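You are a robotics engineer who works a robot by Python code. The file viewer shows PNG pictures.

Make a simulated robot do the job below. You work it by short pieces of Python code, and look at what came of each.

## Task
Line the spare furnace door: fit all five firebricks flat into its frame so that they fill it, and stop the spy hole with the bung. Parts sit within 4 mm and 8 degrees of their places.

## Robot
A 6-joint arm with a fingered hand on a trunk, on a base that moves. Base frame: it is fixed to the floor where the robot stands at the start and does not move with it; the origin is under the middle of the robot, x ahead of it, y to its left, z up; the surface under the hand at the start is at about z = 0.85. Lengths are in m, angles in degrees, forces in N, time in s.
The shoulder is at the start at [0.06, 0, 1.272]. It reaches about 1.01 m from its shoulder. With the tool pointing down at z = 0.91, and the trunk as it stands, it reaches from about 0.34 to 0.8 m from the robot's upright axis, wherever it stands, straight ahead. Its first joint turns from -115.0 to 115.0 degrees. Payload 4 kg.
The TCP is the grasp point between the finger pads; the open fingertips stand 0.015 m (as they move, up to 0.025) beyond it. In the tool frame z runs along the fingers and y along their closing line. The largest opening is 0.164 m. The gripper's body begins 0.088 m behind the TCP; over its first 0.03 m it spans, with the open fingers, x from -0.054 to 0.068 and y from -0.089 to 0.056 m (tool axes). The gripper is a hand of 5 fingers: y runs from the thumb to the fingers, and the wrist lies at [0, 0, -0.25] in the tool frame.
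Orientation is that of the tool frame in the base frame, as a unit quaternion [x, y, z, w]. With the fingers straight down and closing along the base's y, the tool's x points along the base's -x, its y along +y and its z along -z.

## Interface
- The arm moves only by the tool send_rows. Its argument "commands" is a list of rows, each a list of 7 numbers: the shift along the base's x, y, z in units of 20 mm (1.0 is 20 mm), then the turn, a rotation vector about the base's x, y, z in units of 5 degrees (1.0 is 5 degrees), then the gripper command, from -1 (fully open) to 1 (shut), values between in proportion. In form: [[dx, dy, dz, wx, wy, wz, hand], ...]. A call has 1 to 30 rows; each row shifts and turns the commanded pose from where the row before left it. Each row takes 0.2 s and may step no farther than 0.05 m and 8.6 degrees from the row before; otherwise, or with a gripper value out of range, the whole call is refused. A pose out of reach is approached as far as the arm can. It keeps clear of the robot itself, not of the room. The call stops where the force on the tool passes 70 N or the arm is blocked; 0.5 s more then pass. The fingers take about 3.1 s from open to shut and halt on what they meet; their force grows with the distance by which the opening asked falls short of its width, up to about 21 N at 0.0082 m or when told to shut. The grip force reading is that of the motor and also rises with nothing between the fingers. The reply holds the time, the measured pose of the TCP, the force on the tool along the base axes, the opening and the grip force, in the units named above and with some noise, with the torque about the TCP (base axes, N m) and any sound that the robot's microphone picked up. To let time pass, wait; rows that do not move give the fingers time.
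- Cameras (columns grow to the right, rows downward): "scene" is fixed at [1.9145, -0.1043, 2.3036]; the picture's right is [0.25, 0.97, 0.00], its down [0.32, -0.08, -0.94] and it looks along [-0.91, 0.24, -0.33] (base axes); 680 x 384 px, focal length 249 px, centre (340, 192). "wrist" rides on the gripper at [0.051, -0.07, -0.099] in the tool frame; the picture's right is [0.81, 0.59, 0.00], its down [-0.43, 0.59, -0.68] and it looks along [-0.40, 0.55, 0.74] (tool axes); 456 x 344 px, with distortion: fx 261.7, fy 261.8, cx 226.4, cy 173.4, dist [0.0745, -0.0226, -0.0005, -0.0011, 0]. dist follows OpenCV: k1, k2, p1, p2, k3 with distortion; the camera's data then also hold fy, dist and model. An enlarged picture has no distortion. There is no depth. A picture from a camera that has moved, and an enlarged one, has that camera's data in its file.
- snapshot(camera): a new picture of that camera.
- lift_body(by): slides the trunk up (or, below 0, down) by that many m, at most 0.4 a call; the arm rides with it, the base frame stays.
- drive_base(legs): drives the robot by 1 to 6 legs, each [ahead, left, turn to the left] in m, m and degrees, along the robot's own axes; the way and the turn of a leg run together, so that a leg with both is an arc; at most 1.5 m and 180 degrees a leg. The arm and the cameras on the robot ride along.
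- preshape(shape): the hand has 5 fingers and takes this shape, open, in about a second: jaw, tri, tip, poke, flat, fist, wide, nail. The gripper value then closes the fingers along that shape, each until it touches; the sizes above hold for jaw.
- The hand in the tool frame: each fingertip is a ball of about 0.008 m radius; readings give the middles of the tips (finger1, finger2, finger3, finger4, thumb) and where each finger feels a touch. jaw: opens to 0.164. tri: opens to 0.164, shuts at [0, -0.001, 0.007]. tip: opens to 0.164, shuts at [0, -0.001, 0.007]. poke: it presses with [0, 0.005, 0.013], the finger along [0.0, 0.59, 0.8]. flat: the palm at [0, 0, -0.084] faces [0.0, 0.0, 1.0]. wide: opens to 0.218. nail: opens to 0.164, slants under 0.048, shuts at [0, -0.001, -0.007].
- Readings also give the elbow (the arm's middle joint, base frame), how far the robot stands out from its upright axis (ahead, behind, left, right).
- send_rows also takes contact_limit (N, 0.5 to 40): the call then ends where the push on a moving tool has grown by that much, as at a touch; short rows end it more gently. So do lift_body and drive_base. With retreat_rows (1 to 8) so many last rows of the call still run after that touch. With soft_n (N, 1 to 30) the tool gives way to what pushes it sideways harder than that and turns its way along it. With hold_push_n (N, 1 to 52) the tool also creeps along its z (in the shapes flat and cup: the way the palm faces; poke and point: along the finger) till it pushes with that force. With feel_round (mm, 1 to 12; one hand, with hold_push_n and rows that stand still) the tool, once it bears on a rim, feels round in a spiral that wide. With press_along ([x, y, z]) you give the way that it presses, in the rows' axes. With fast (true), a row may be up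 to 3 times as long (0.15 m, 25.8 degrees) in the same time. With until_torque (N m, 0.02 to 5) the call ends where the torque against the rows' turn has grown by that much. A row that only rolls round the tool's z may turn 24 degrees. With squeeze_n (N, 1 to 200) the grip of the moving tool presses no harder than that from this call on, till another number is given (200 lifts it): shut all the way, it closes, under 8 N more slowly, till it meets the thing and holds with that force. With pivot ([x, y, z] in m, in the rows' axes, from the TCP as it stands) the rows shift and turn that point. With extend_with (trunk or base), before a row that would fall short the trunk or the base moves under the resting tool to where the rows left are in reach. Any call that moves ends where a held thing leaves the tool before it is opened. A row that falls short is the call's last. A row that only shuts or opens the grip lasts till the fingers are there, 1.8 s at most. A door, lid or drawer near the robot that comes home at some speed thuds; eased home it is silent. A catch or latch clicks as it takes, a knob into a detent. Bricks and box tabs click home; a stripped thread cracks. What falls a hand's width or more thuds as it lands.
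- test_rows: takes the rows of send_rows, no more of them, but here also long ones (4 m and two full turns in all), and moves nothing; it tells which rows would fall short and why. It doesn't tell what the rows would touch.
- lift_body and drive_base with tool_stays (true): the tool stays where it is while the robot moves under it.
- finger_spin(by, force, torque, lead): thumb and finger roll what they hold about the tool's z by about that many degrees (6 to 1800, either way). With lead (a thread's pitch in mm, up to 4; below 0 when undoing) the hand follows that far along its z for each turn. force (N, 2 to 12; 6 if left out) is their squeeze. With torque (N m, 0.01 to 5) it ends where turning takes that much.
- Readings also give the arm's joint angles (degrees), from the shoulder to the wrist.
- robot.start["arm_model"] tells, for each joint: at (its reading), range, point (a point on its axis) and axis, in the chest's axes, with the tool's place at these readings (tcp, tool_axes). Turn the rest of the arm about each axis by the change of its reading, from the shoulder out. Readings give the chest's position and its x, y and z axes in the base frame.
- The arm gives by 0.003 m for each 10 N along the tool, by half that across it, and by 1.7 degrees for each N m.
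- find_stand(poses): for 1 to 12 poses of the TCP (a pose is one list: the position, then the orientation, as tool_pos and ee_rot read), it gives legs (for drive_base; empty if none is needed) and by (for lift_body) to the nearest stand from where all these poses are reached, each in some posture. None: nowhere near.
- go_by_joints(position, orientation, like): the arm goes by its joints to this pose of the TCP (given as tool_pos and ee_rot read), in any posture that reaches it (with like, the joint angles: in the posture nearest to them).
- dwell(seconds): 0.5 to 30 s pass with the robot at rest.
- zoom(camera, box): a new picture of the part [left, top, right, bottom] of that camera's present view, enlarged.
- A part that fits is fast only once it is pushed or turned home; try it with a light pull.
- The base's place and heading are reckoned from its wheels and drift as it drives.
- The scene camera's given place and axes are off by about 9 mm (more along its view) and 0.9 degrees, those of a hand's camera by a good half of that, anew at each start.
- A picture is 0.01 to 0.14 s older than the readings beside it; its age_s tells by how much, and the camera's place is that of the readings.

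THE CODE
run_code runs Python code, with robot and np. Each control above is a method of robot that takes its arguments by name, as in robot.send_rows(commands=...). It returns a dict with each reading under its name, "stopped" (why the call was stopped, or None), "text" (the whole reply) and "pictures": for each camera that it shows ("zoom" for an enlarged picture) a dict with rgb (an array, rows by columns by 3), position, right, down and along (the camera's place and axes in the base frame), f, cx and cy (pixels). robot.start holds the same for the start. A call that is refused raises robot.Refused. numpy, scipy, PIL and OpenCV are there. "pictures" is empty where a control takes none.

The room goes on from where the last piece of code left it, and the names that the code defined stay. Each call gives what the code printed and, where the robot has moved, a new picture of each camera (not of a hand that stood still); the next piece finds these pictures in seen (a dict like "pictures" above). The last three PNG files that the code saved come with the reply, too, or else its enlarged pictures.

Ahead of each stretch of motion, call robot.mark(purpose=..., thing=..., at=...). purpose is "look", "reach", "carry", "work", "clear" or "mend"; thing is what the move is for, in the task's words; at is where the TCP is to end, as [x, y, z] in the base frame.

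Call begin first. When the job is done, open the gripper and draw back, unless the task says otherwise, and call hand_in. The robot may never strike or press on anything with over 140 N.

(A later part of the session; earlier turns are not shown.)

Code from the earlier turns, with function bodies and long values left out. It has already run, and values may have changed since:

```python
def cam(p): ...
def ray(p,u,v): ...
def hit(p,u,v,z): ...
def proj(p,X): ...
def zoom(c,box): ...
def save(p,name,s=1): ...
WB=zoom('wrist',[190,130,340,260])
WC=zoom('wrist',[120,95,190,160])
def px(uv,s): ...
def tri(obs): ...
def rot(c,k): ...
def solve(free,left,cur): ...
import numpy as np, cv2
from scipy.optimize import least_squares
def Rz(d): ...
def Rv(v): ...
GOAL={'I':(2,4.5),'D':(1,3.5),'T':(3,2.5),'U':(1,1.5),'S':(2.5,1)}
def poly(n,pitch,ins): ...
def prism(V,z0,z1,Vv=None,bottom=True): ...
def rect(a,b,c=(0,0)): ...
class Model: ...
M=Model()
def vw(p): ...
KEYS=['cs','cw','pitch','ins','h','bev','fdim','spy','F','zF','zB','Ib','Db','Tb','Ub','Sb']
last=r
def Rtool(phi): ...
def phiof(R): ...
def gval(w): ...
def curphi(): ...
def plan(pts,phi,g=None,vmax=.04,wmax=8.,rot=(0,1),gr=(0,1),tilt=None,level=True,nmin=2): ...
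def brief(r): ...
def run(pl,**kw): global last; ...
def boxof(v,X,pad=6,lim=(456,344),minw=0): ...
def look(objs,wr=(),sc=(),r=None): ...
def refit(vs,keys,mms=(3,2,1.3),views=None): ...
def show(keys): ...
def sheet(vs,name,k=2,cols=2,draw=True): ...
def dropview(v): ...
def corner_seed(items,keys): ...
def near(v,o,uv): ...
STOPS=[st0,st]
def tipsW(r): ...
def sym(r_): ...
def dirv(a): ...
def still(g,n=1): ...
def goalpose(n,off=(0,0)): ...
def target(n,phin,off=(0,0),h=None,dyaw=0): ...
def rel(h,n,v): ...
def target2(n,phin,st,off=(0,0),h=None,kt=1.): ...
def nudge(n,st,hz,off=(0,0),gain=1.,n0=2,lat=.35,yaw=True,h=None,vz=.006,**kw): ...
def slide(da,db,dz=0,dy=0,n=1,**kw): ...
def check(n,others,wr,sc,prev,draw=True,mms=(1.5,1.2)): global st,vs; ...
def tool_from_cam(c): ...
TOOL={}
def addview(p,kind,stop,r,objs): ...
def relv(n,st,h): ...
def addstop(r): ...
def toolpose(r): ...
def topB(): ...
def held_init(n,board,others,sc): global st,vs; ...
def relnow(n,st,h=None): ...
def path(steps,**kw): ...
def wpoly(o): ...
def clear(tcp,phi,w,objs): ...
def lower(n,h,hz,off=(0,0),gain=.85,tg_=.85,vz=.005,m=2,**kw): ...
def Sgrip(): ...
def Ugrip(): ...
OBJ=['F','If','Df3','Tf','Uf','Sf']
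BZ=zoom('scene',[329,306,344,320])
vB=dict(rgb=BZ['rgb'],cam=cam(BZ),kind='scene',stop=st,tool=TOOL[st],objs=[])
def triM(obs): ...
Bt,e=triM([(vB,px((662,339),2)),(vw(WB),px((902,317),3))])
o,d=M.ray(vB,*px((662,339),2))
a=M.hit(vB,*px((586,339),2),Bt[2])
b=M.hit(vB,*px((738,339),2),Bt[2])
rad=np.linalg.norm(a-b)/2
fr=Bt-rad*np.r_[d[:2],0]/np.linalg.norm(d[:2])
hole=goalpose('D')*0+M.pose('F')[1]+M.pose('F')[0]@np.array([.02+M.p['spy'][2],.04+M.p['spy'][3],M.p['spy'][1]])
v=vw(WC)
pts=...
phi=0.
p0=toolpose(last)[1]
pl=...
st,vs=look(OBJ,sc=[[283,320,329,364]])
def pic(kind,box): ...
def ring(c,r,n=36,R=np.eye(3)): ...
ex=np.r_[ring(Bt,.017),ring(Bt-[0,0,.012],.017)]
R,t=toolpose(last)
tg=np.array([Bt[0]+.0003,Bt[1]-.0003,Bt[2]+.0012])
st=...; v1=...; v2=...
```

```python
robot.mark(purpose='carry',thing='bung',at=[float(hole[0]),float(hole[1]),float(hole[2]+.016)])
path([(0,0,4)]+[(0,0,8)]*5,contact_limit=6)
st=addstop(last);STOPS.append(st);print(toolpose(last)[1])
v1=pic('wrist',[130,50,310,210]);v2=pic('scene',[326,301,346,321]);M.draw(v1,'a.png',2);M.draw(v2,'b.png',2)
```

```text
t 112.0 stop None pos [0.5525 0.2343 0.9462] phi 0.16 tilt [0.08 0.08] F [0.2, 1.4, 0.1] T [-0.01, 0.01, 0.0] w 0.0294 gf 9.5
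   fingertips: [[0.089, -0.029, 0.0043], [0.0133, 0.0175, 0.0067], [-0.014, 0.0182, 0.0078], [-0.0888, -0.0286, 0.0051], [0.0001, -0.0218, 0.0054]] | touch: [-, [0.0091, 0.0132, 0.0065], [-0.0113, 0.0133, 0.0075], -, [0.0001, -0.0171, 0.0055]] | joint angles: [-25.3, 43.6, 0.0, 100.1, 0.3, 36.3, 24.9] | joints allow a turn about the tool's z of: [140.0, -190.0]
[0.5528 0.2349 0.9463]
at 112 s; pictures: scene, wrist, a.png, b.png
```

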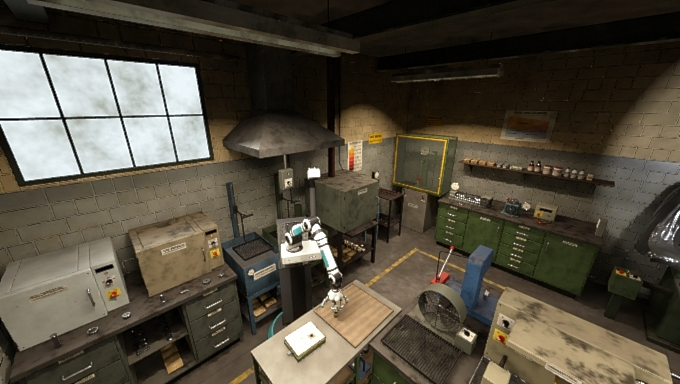

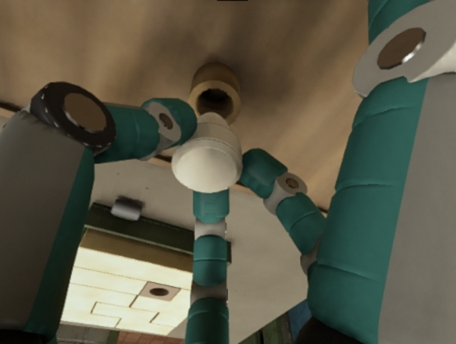

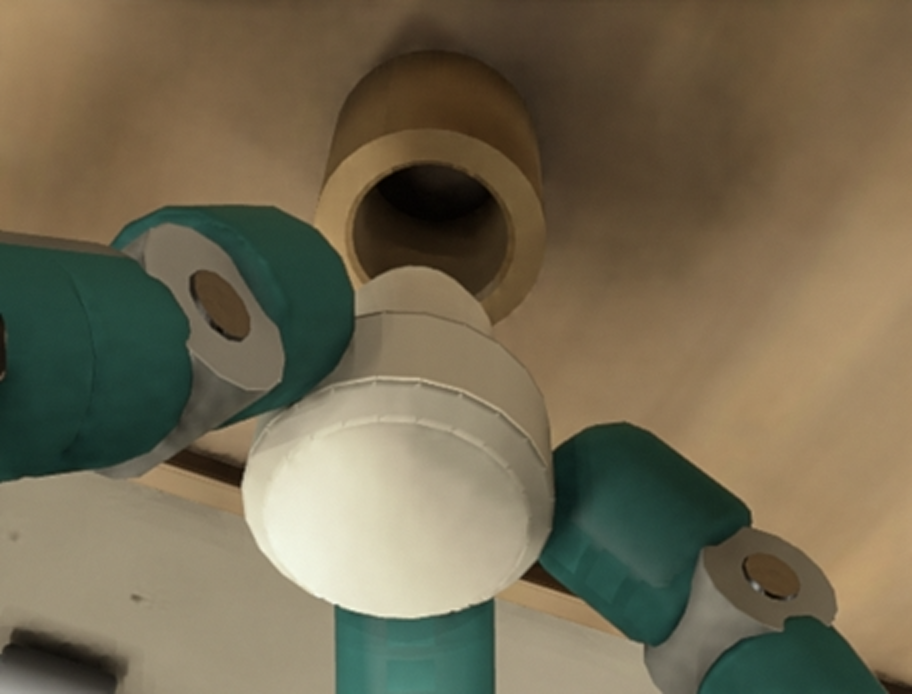

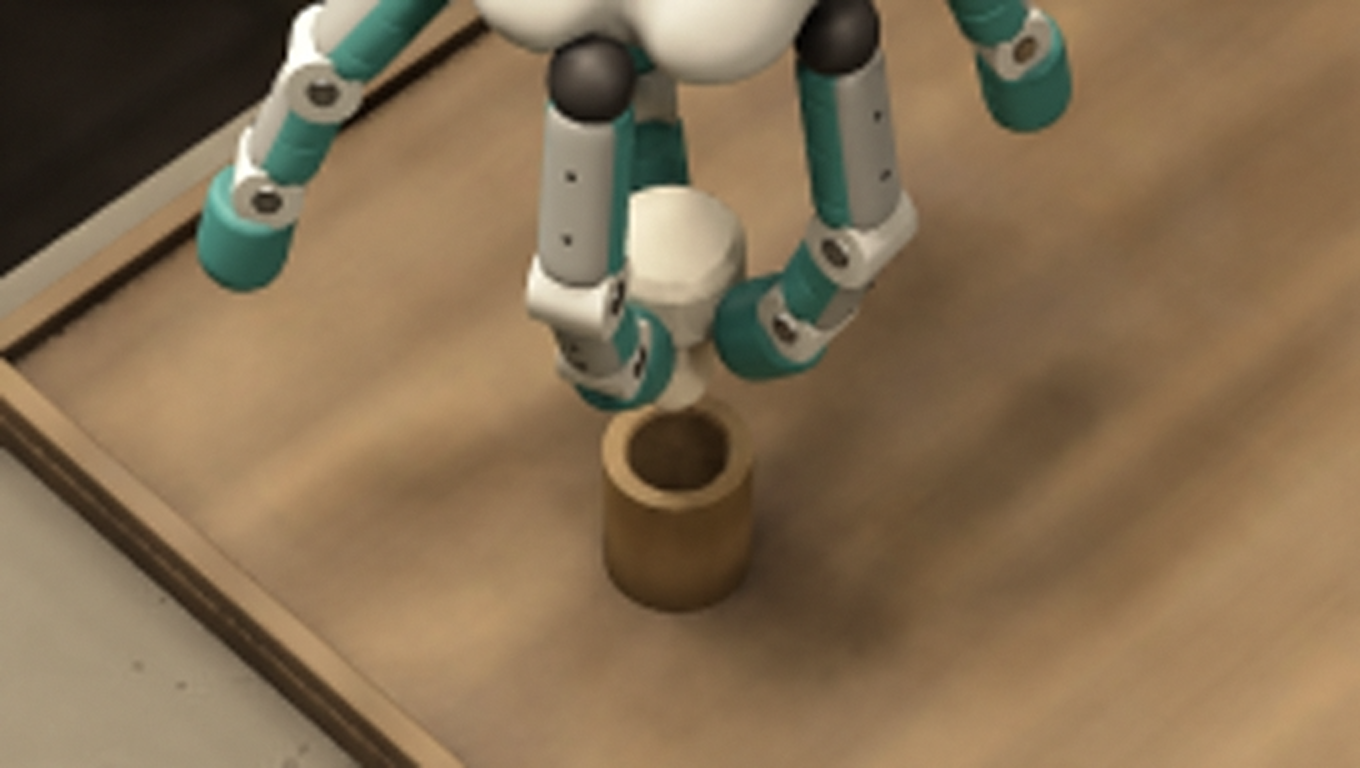

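```python
def bungfit(v1,v2,top,low,stop_,slow,tip=None,tips=None):
    R,t=toolpose(last)
    def dist(v,uv,c,r,Rb):
        U,z=M.proj(v,ring(c,r,720,Rb));return np.min(np.linalg.norm(U-px(uv,2),axis=1))*z.mean()/v['cam']['f']*1000
    def f(x):
        c=t+x[:3]/1000;Rb=Rv([x[3],x[4],0]);ax=Rb[:,2]
        o=[dist(v1,q,c,.017,Rb) for q in top]+[dist(v1,q,c-.012*ax,.017,Rb) for q in low]+[dist(v2,q,c,.017,Rb) for q in stop_]+[dist(v2,q,c-.012*ax,.017,Rb) for q in slow]
        return np.r_[o,x[3]/30,x[4]/30]
    r=least_squares(f,[0,0,-1.,0,0],diff_step=None,x_scale=1,jac='3-point');return r
from scipy.optimize import minimize
R,t=toolpose(last)
def dist(v,uv,c,r,Rb):
    U,z=M.proj(v,ring(c,r,1440,Rb));return np.min(np.linalg.norm(U-px(uv,2),axis=1))*z.mean()/v['cam']['f']*1000
top=[(243,490),(280,411),(320,390),(380,378),(440,385),(500,411),(553,505),(535,560),(490,597),(300,588),(260,545)];low=[(385,311),(430,313),(470,325),(510,355),(535,388)]
stop_=[(746,243),(680,304),(650,300),(720,290),(735,210)];slow=[(683,347),(700,343)]
def cost(x):
    c=t+x[:3]/1000;Rb=Rv([x[3],x[4],0]);ax=Rb[:,2]
    o=[dist(v1,q,c,.017,Rb) for q in top]+[dist(v1,q,c-.012*ax,.017,Rb) for q in low]+[dist(v2,q,c,.017,Rb) for q in stop_]+[dist(v2,q,c-.012*ax,.017,Rb) for q in slow]
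    return np.sum(np.square(o))
r=minimize(cost,[0,0,-1.,0,0],method='Powell');print(r.x,r.fun);bx=r.x
c=t+bx[:3]/1000;Rb=Rv([bx[3],bx[4],0]);ax=Rb[:,2]
ex=np.r_[ring(c,.017,36,Rb),ring(c-.012*ax,.017,36,Rb),ring(c-.034*ax,.010,24,Rb),ring(c-.040*ax,.006,24,Rb)]
M.draw(v1,'a.png',2,ex);M.draw(v2,'b.png',2,ex)
```

```text
[-0.1419 -0.2953 -0.7215  0.1947  0.0247] 1.3552848208039467
at 112 s; pictures: a.png, b.png
```

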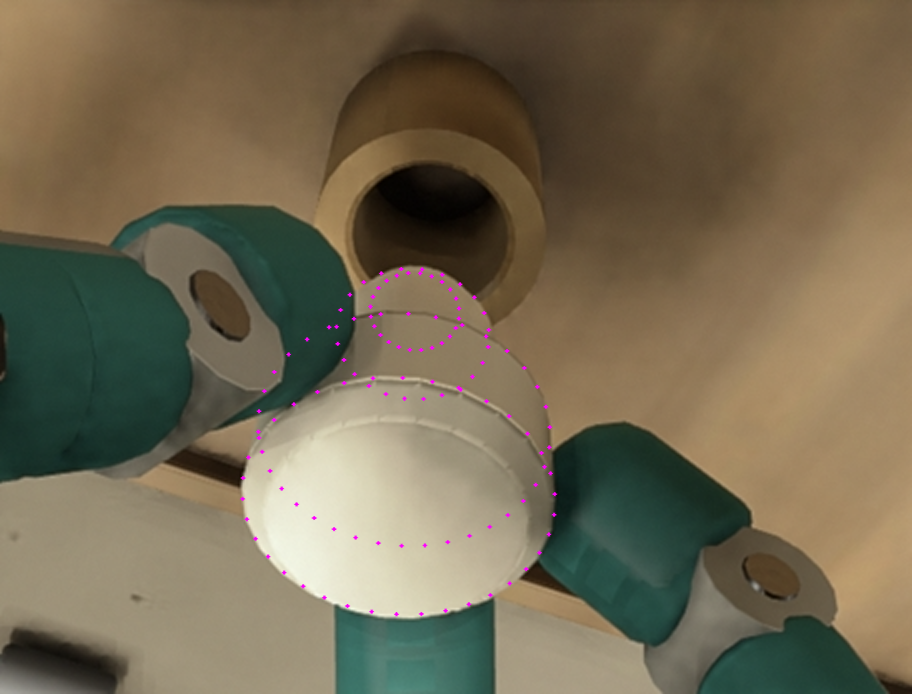

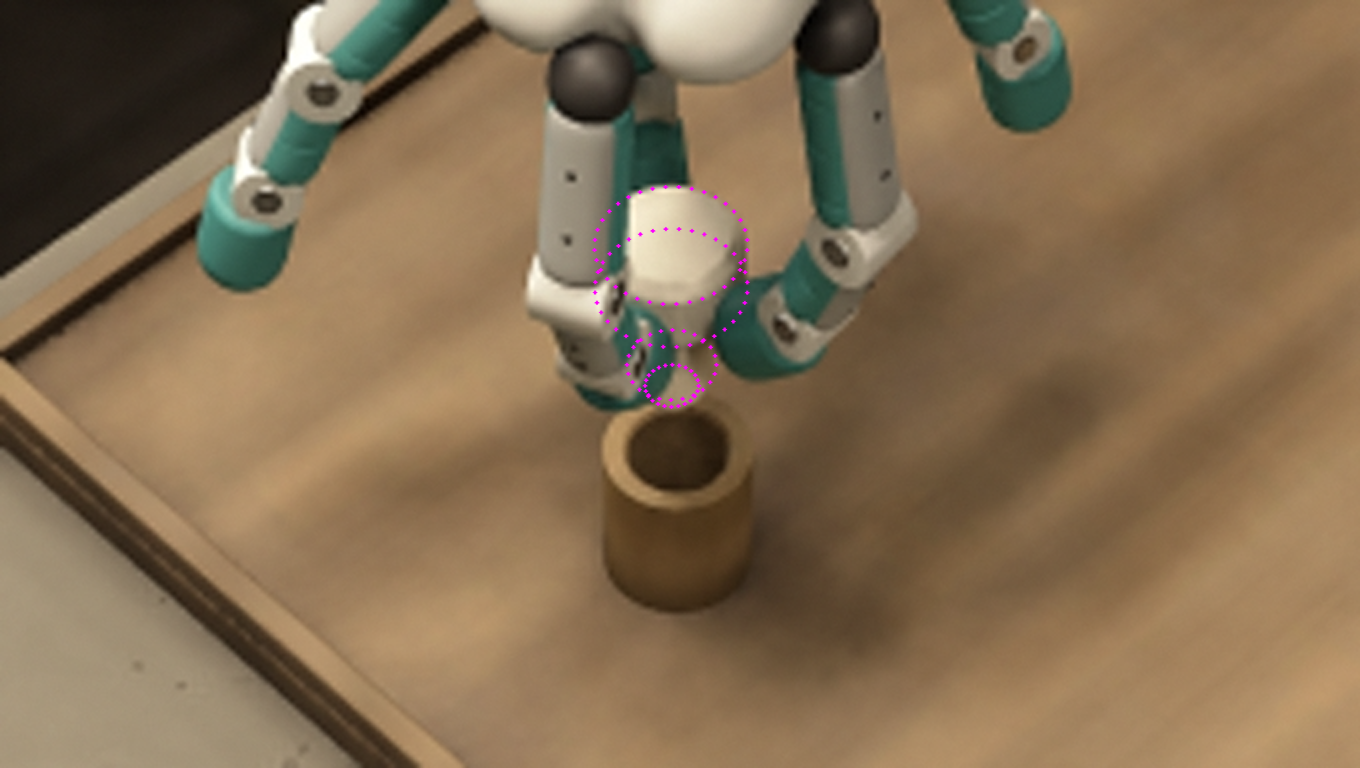

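```python
p0=toolpose(last)[1];tg=np.array([hole[0]+.0001,hole[1]+.0003,hole[2]+.048])
pl=plan([p0+[0,0,.035],tg+[0,0,.045],tg],0.,1.,vmax=.03)
run(pl)
st,vs=look(OBJ,wr=[[110,0,340,200]],sc=[[283,320,329,364]]);STOPS.append(st);refit(vs,[st],(2,1.3),vs);show([st])
R,t=toolpose(last);c=t+bx[:3]/1000;print('offset to hole mm',(c-hole)*1000)
v1=pic('wrist',[130,50,310,210]);v2=pic('scene',[300,320,322,344])
ex=np.r_[ring(c,.017),ring(c-[0,0,.034],.010,24),ring(c-[0,0,.04],.006,24),ring(hole,.0115)]
M.draw(v1,'a.png',2,ex);M.draw(v2,'b.png',2,ex)
```

```text
t 114.6 stop None pos [0.7007 0.0383 0.9458] phi -0.32 tilt [0.24 0.08] F [-0.4, 1.3, -0.5] T [0.02, -0.01, 0.01] w 0.0294 gf 9.5
   fingertips: [[0.089, -0.029, 0.0043], [0.0133, 0.0175, 0.0067], [-0.014, 0.0182, 0.0078], [-0.0888, -0.0286, 0.0051], [0.0001, -0.0218, 0.0054]] | touch: [-, [0.0092, 0.0129, 0.0057], [-0.0108, 0.0129, 0.0078], -, [0.0002, -0.0169, 0.0064]] | joint angles: [-3.2, 55.3, 0.0, 76.8, 0.2, 47.8, 3.4] | joints allow a turn about the tool's z of: [170.0, -170.0]
wrist {'Df3': 4, 'Sf': 4, 'If': 10, 'Tf': 12, 'Uf': 6, 'F': 12} 0.53 0.38
scene {'Df3': 4, 'Sf': 20, 'If': 10, 'Tf': 20, 'Uf': 18, 'F': 14} 0.4 0.15
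stop46 [ 0.0006 -0.0006 -0.0004  0.0103  0.0443  0.0698] [0.0001 0.0001 0.0002 0.0705 0.0772 0.0642]
offset to hole mm [-0.8506 -0.5658 46.6391]
at 115 s; pictures: scene, wrist, a.png, b.png
```

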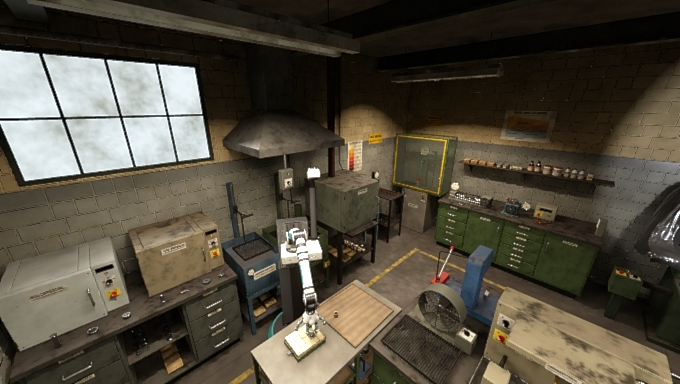

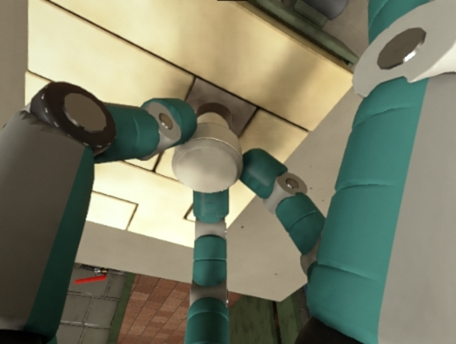

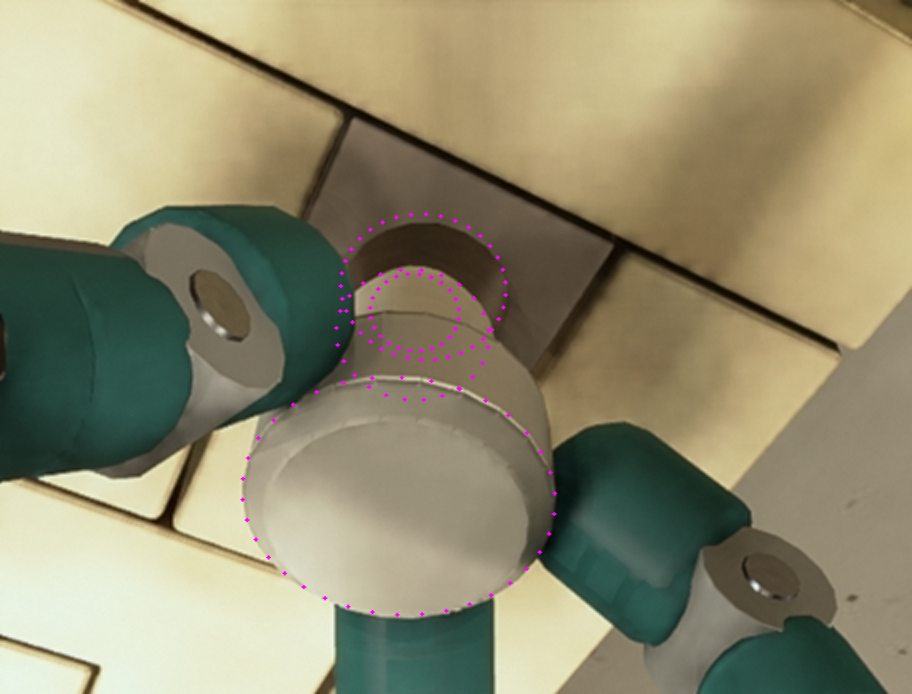

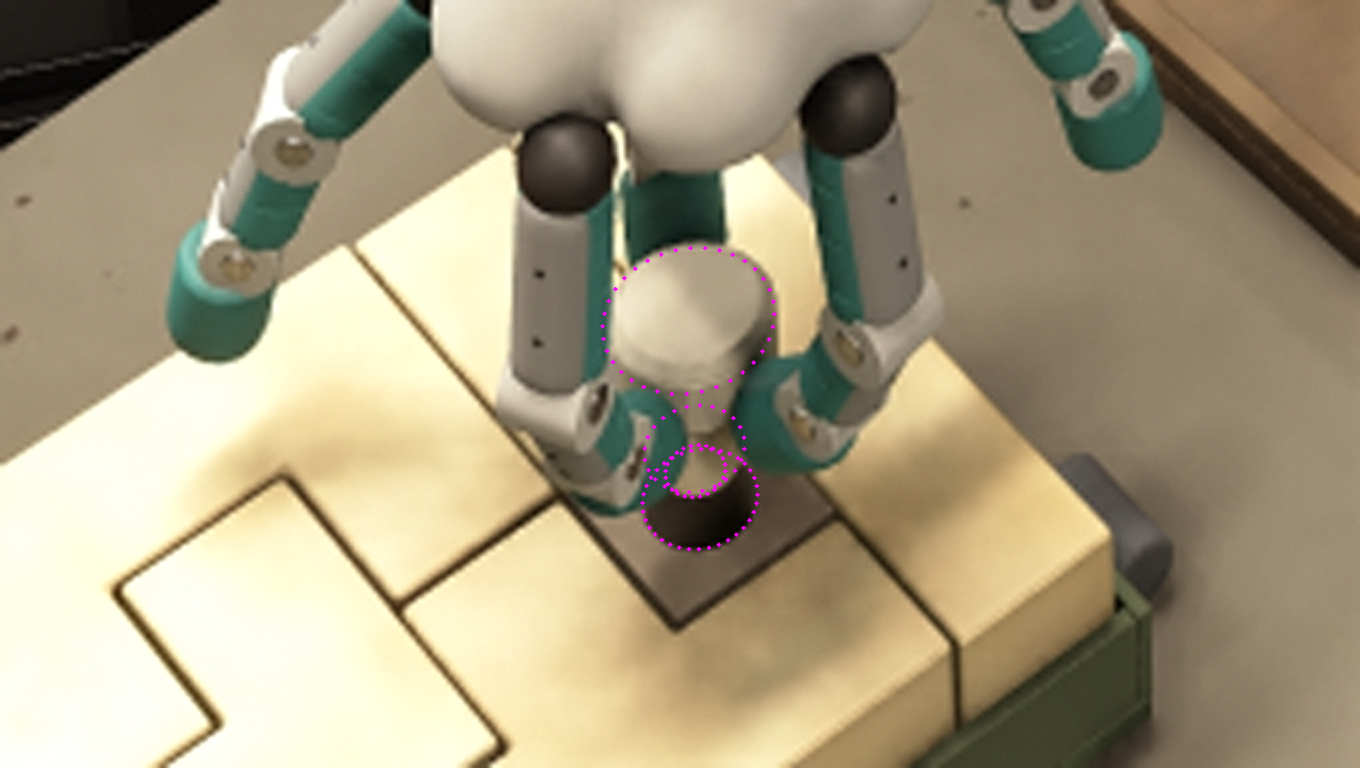

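```python
robot.mark(purpose='work',thing='bung',at=[float(hole[0]),float(hole[1]),.917])
dz=(toolpose(last)[1][2]-.9172)*1000;print(dz)
rows=[[1.1/20,.25/20,-3/20,0,0,0,1.]]+[[0,0,float(-(dz-3-2.5)/5/20),0,0,0,1.]]*5+[[0,0,-2.5/20,0,0,0,1.]]
run((rows,0.,1.),contact_limit=4)
st=addstop(last);STOPS.append(st);print(toolpose(last)[1])
v1=pic('wrist',[130,50,310,210]);v2=pic('scene',[300,322,322,346]);M.draw(v1,'a.png',2);M.draw(v2,'b.png',2)
```

```text
29.435127474297662
t 116.4 stop None pos [0.7014 0.0372 0.9186] phi -0.32 tilt [-0.   -0.16] F [-0.2, 0.0, -0.5] T [0.01, -0.02, 0.0] w 0.0297 gf 9.5
   fingertips: [[0.089, -0.029, 0.0043], [0.0133, 0.0175, 0.0067], [-0.0133, 0.0171, 0.0058], [-0.0888, -0.0286, 0.0051], [0.0001, -0.0218, 0.0054]] | touch: [-, [0.0087, 0.013, 0.0062], [-0.0112, 0.0124, 0.0074], -, [0.0, -0.0165, 0.0057]] | joint angles: [-3.2, 58.6, 0.0, 75.4, 0.1, 45.8, 3.5] | joints allow a turn about the tool's z of: [170.0, -170.0]
[0.7022 0.0386 0.9175]
at 116 s; pictures: scene, wrist, a.png, b.png
```

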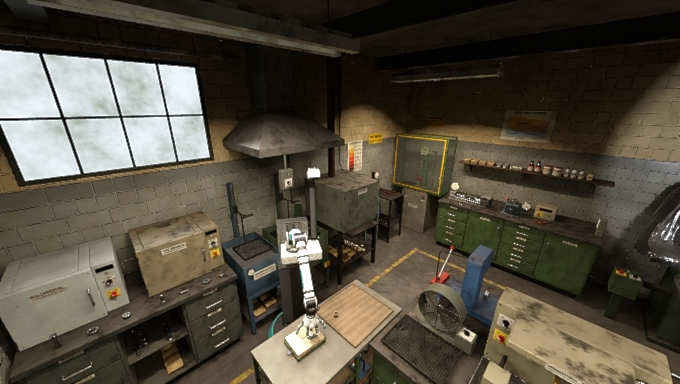

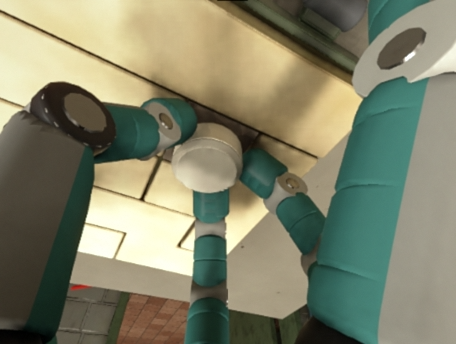

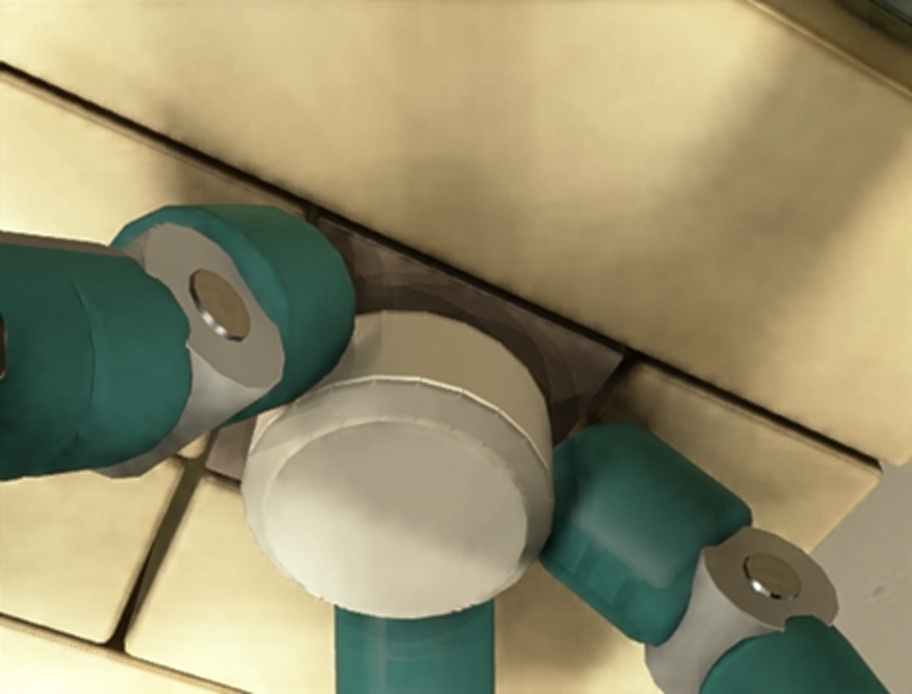

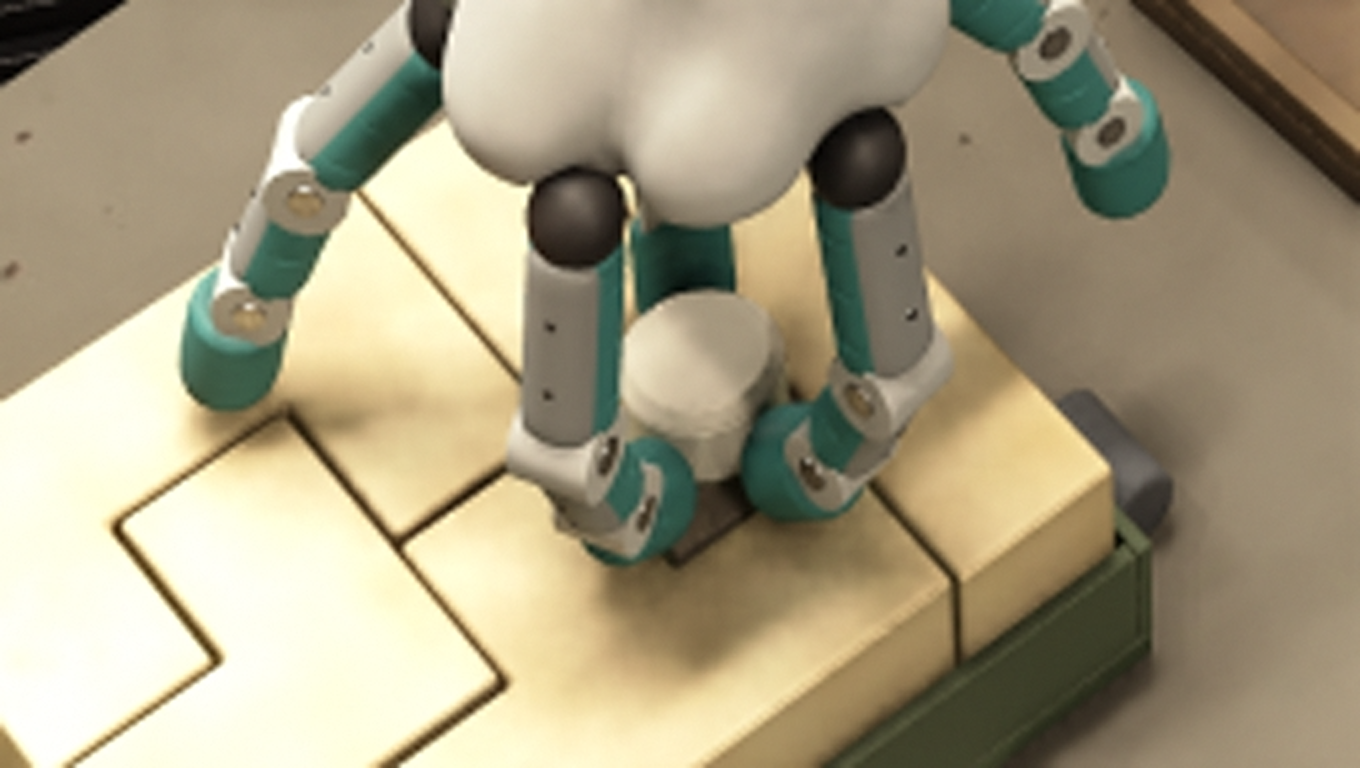

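```python
robot.mark(purpose='clear',thing='bung',at=[float(hole[0]),float(hole[1]),.917])
run(still(gval(.052)))
st,vs=look(OBJ,wr=[[110,0,340,220]],sc=[[283,320,329,364]]);STOPS.append(st);refit(vs,[st],(2,1.3),vs);show([st])
v1=pic('wrist',[130,50,310,210]);v2=pic('scene',[300,322,322,346])
ex=np.r_[ring(hole+[0,0,.012],.017),ring(hole,.017)]
M.draw(v1,'a.png',2,ex);M.draw(v2,'b.png',2,ex)
```

```text
t 118.1 stop None pos [0.7013 0.0372 0.9188] phi -0.32 tilt [-0.   -0.16] F [-0.1, -1.7, 0.1] T [0.01, -0.03, -0.02] w 0.0504 gf 0.0
   mean force: [0.13, -0.14, 0.01] | fingertips: [[0.109, -0.0356, -0.0073], [0.0202, 0.0282, 0.0063], [-0.02, 0.0261, 0.0068], [-0.1113, -0.0364, -0.0109], [0.0, -0.034, 0.0074]] | joint angles: [-3.2, 58.5, 0.0, 75.4, 0.1, 45.8, 3.5] | joints allow a turn about the tool's z of: [170.0, -170.0]
wrist {'Df3': 6, 'Sf': 2, 'If': 8, 'Tf': 12, 'Uf': 6, 'F': 12} 0.58 0.53
scene {'Df3': 4, 'Sf': 20, 'If': 8, 'Tf': 18, 'Uf': 18, 'F': 14} 0.4 0.17
stop48 [ 0.0008 -0.001   0.0005  0.0066  0.0512  0.0678] [0.0001 0.0001 0.0002 0.0725 0.076  0.0677]
at 118 s; pictures: scene, wrist, a.png, b.png
```

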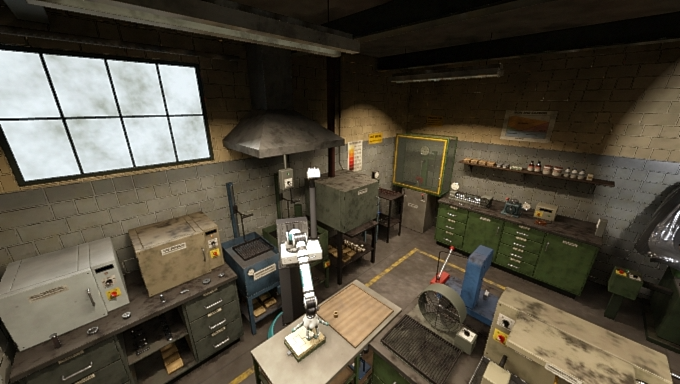

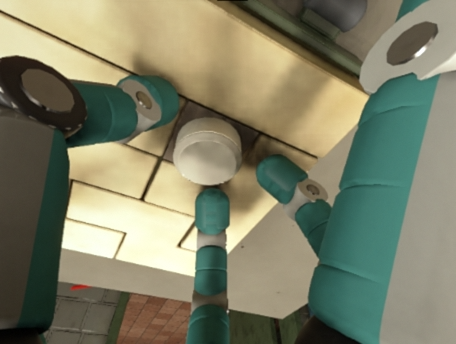

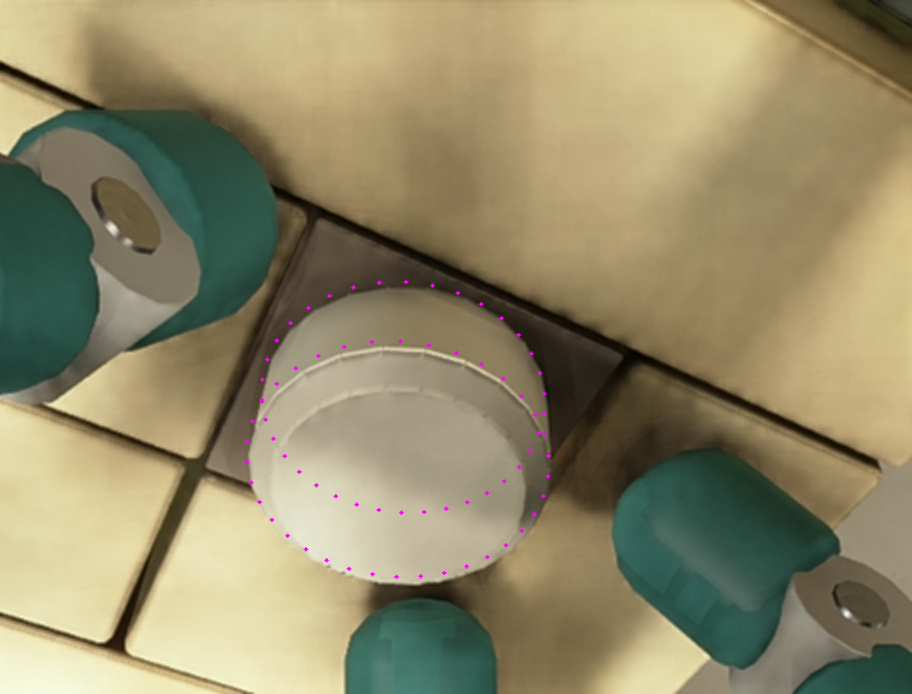

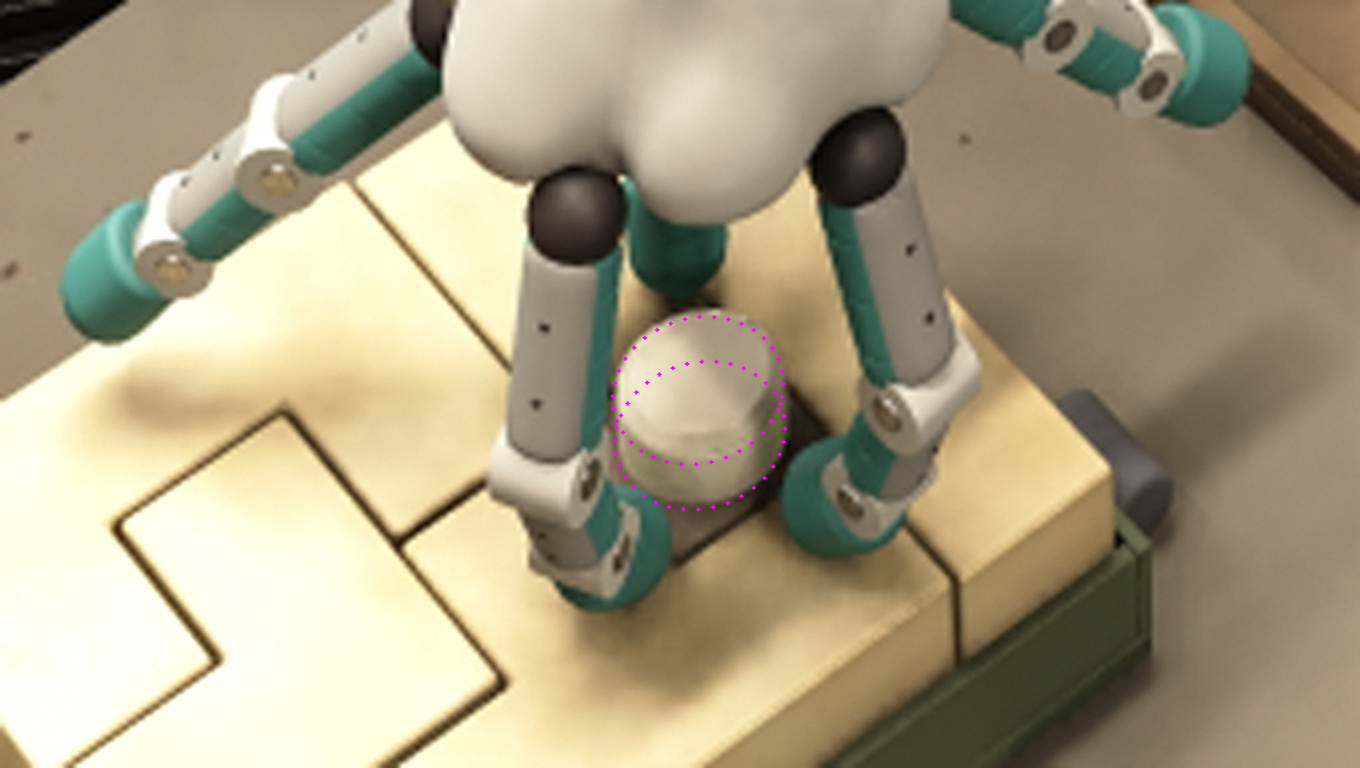

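```python
p0=toolpose(last)[1];tg=np.array([.60,.04,1.09])
robot.mark(purpose='clear',thing='bung',at=tg.tolist())
run(plan([p0+[0,0,.07],p0+[0,0,.12],tg],0.,-1.,vmax=.035,gr=(.2,.8)))
# fit each brick afresh, with its own height free, to see that all lie flat
fin={}
for n,o in zip('DTISU',['Df3','Tf','If','Sf','Uf']): M.add(n+'fin',M.p[o],[.004,.004,3]);fin[n]=n+'fin'
O3=['F']+list(fin.values())
st,vs=look(O3,wr=[O3],sc=[[281,320,331,364]])
refit(vs,list(fin.values())+[st],(2,1.3),vs)
for n,o in fin.items(): print(n,((M.p[o][:2]-(np.array(GOAL[n])-[2,2.5])*.04)*1000).round(1),M.p[o][2].round(2))
M.draw(vs[0],'a.png',2,ex);save(vs[1]['rgb'],'b.png',2);save(zoom('scene',[245,270,410,384]),'c.png',2)
```

```text
t 120.3 stop None pos [0.6003 0.0415 1.0886] phi 0.24 tilt [0.16 0.16] F [-0.4, -0.2, 0.9] T [-0.02, 0.02, 0.0] w 0.1137 gf 0.0
   fingertips: [[0.109, -0.0356, -0.0073], [0.0383, 0.0518, 0.0073], [-0.0386, 0.0514, 0.0073], [-0.1121, -0.0379, -0.0116], [0.0001, -0.0647, 0.0069]] | joint angles: [-4.1, 28.0, 0.0, 101.0, 0.2, 51.0, 3.7] | joints allow a turn about the tool's z of: [160.0, -170.0]
wrist {'Sfin': 16, 'Ufin': 20, 'Dfin': 12, 'Ifin': 14, 'Tfin': 16, 'F': 16} 0.42 0.22
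scene {'Sfin': 20, 'Ufin': 20, 'Dfin': 6, 'Ifin': 12, 'Tfin': 20, 'F': 16} 0.36 0.13
D [ 0.8 -0.5] 0.04
T [-0.1 -0.3] 0.06
I [ 0.8 -1.4] 0.24
S [-1.1  0.7] 0.13
U [0.2 0.5] 0.19
at 121 s; pictures: scene, wrist, a.png, b.png, c.png
```

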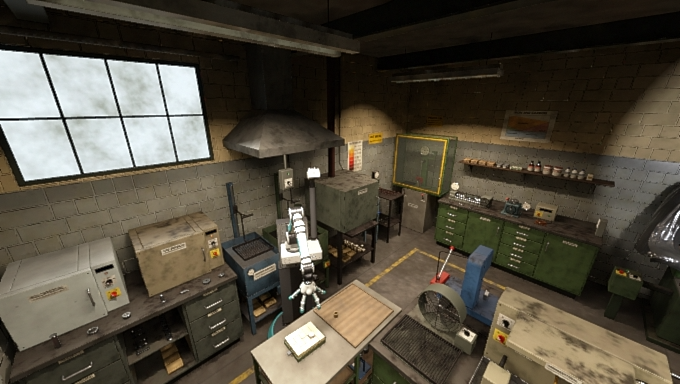

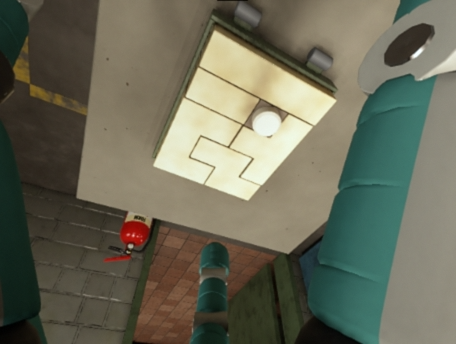

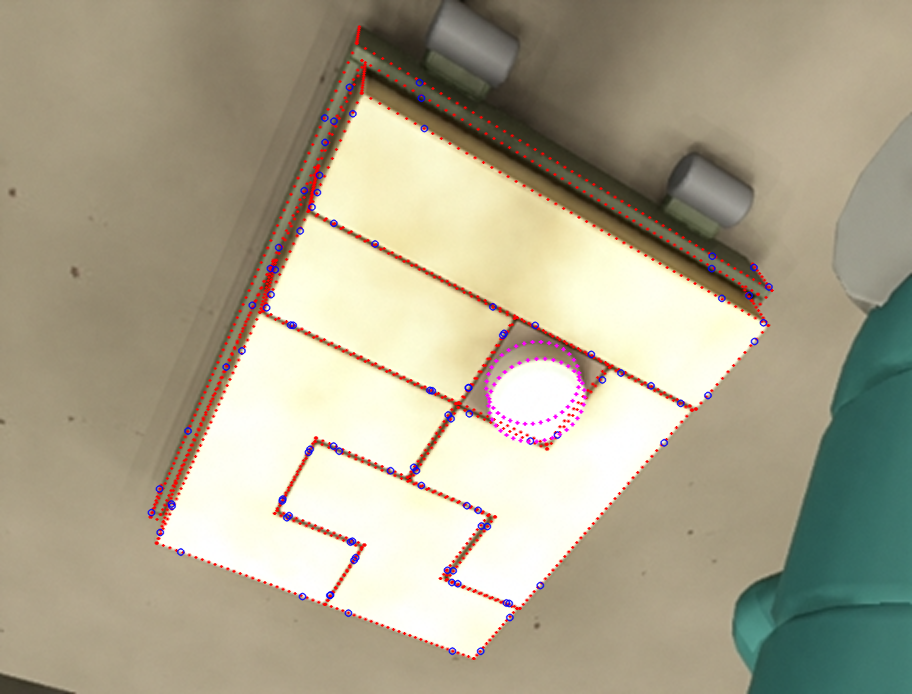

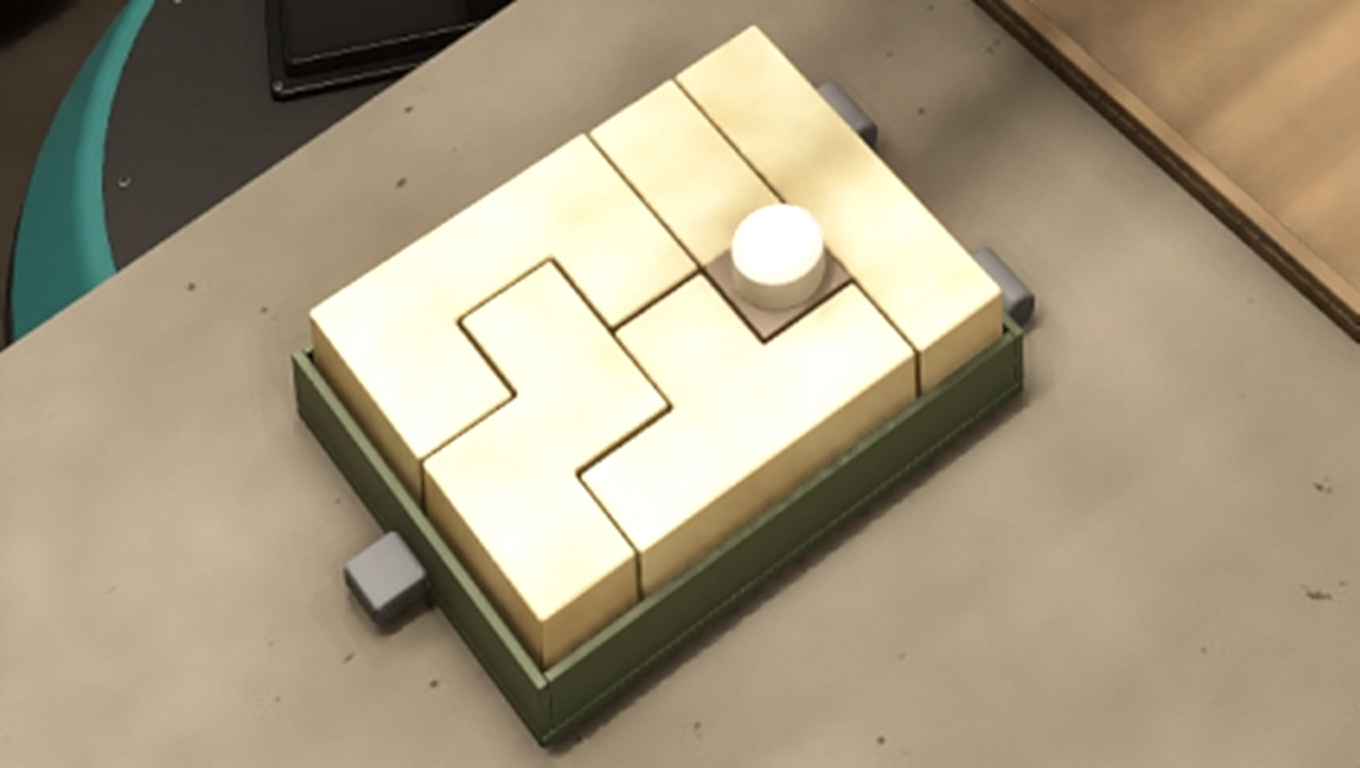

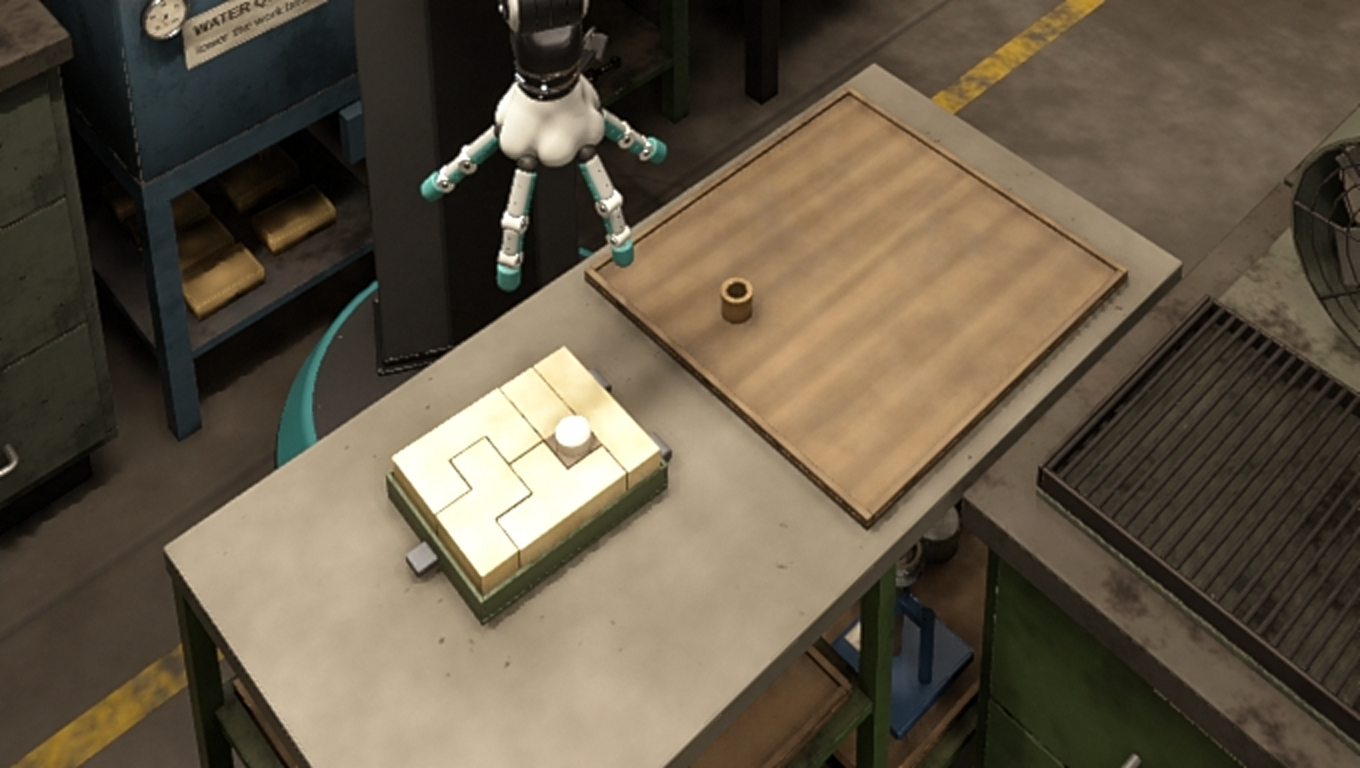

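Request:
hand_in()

```text
Handed in.
```

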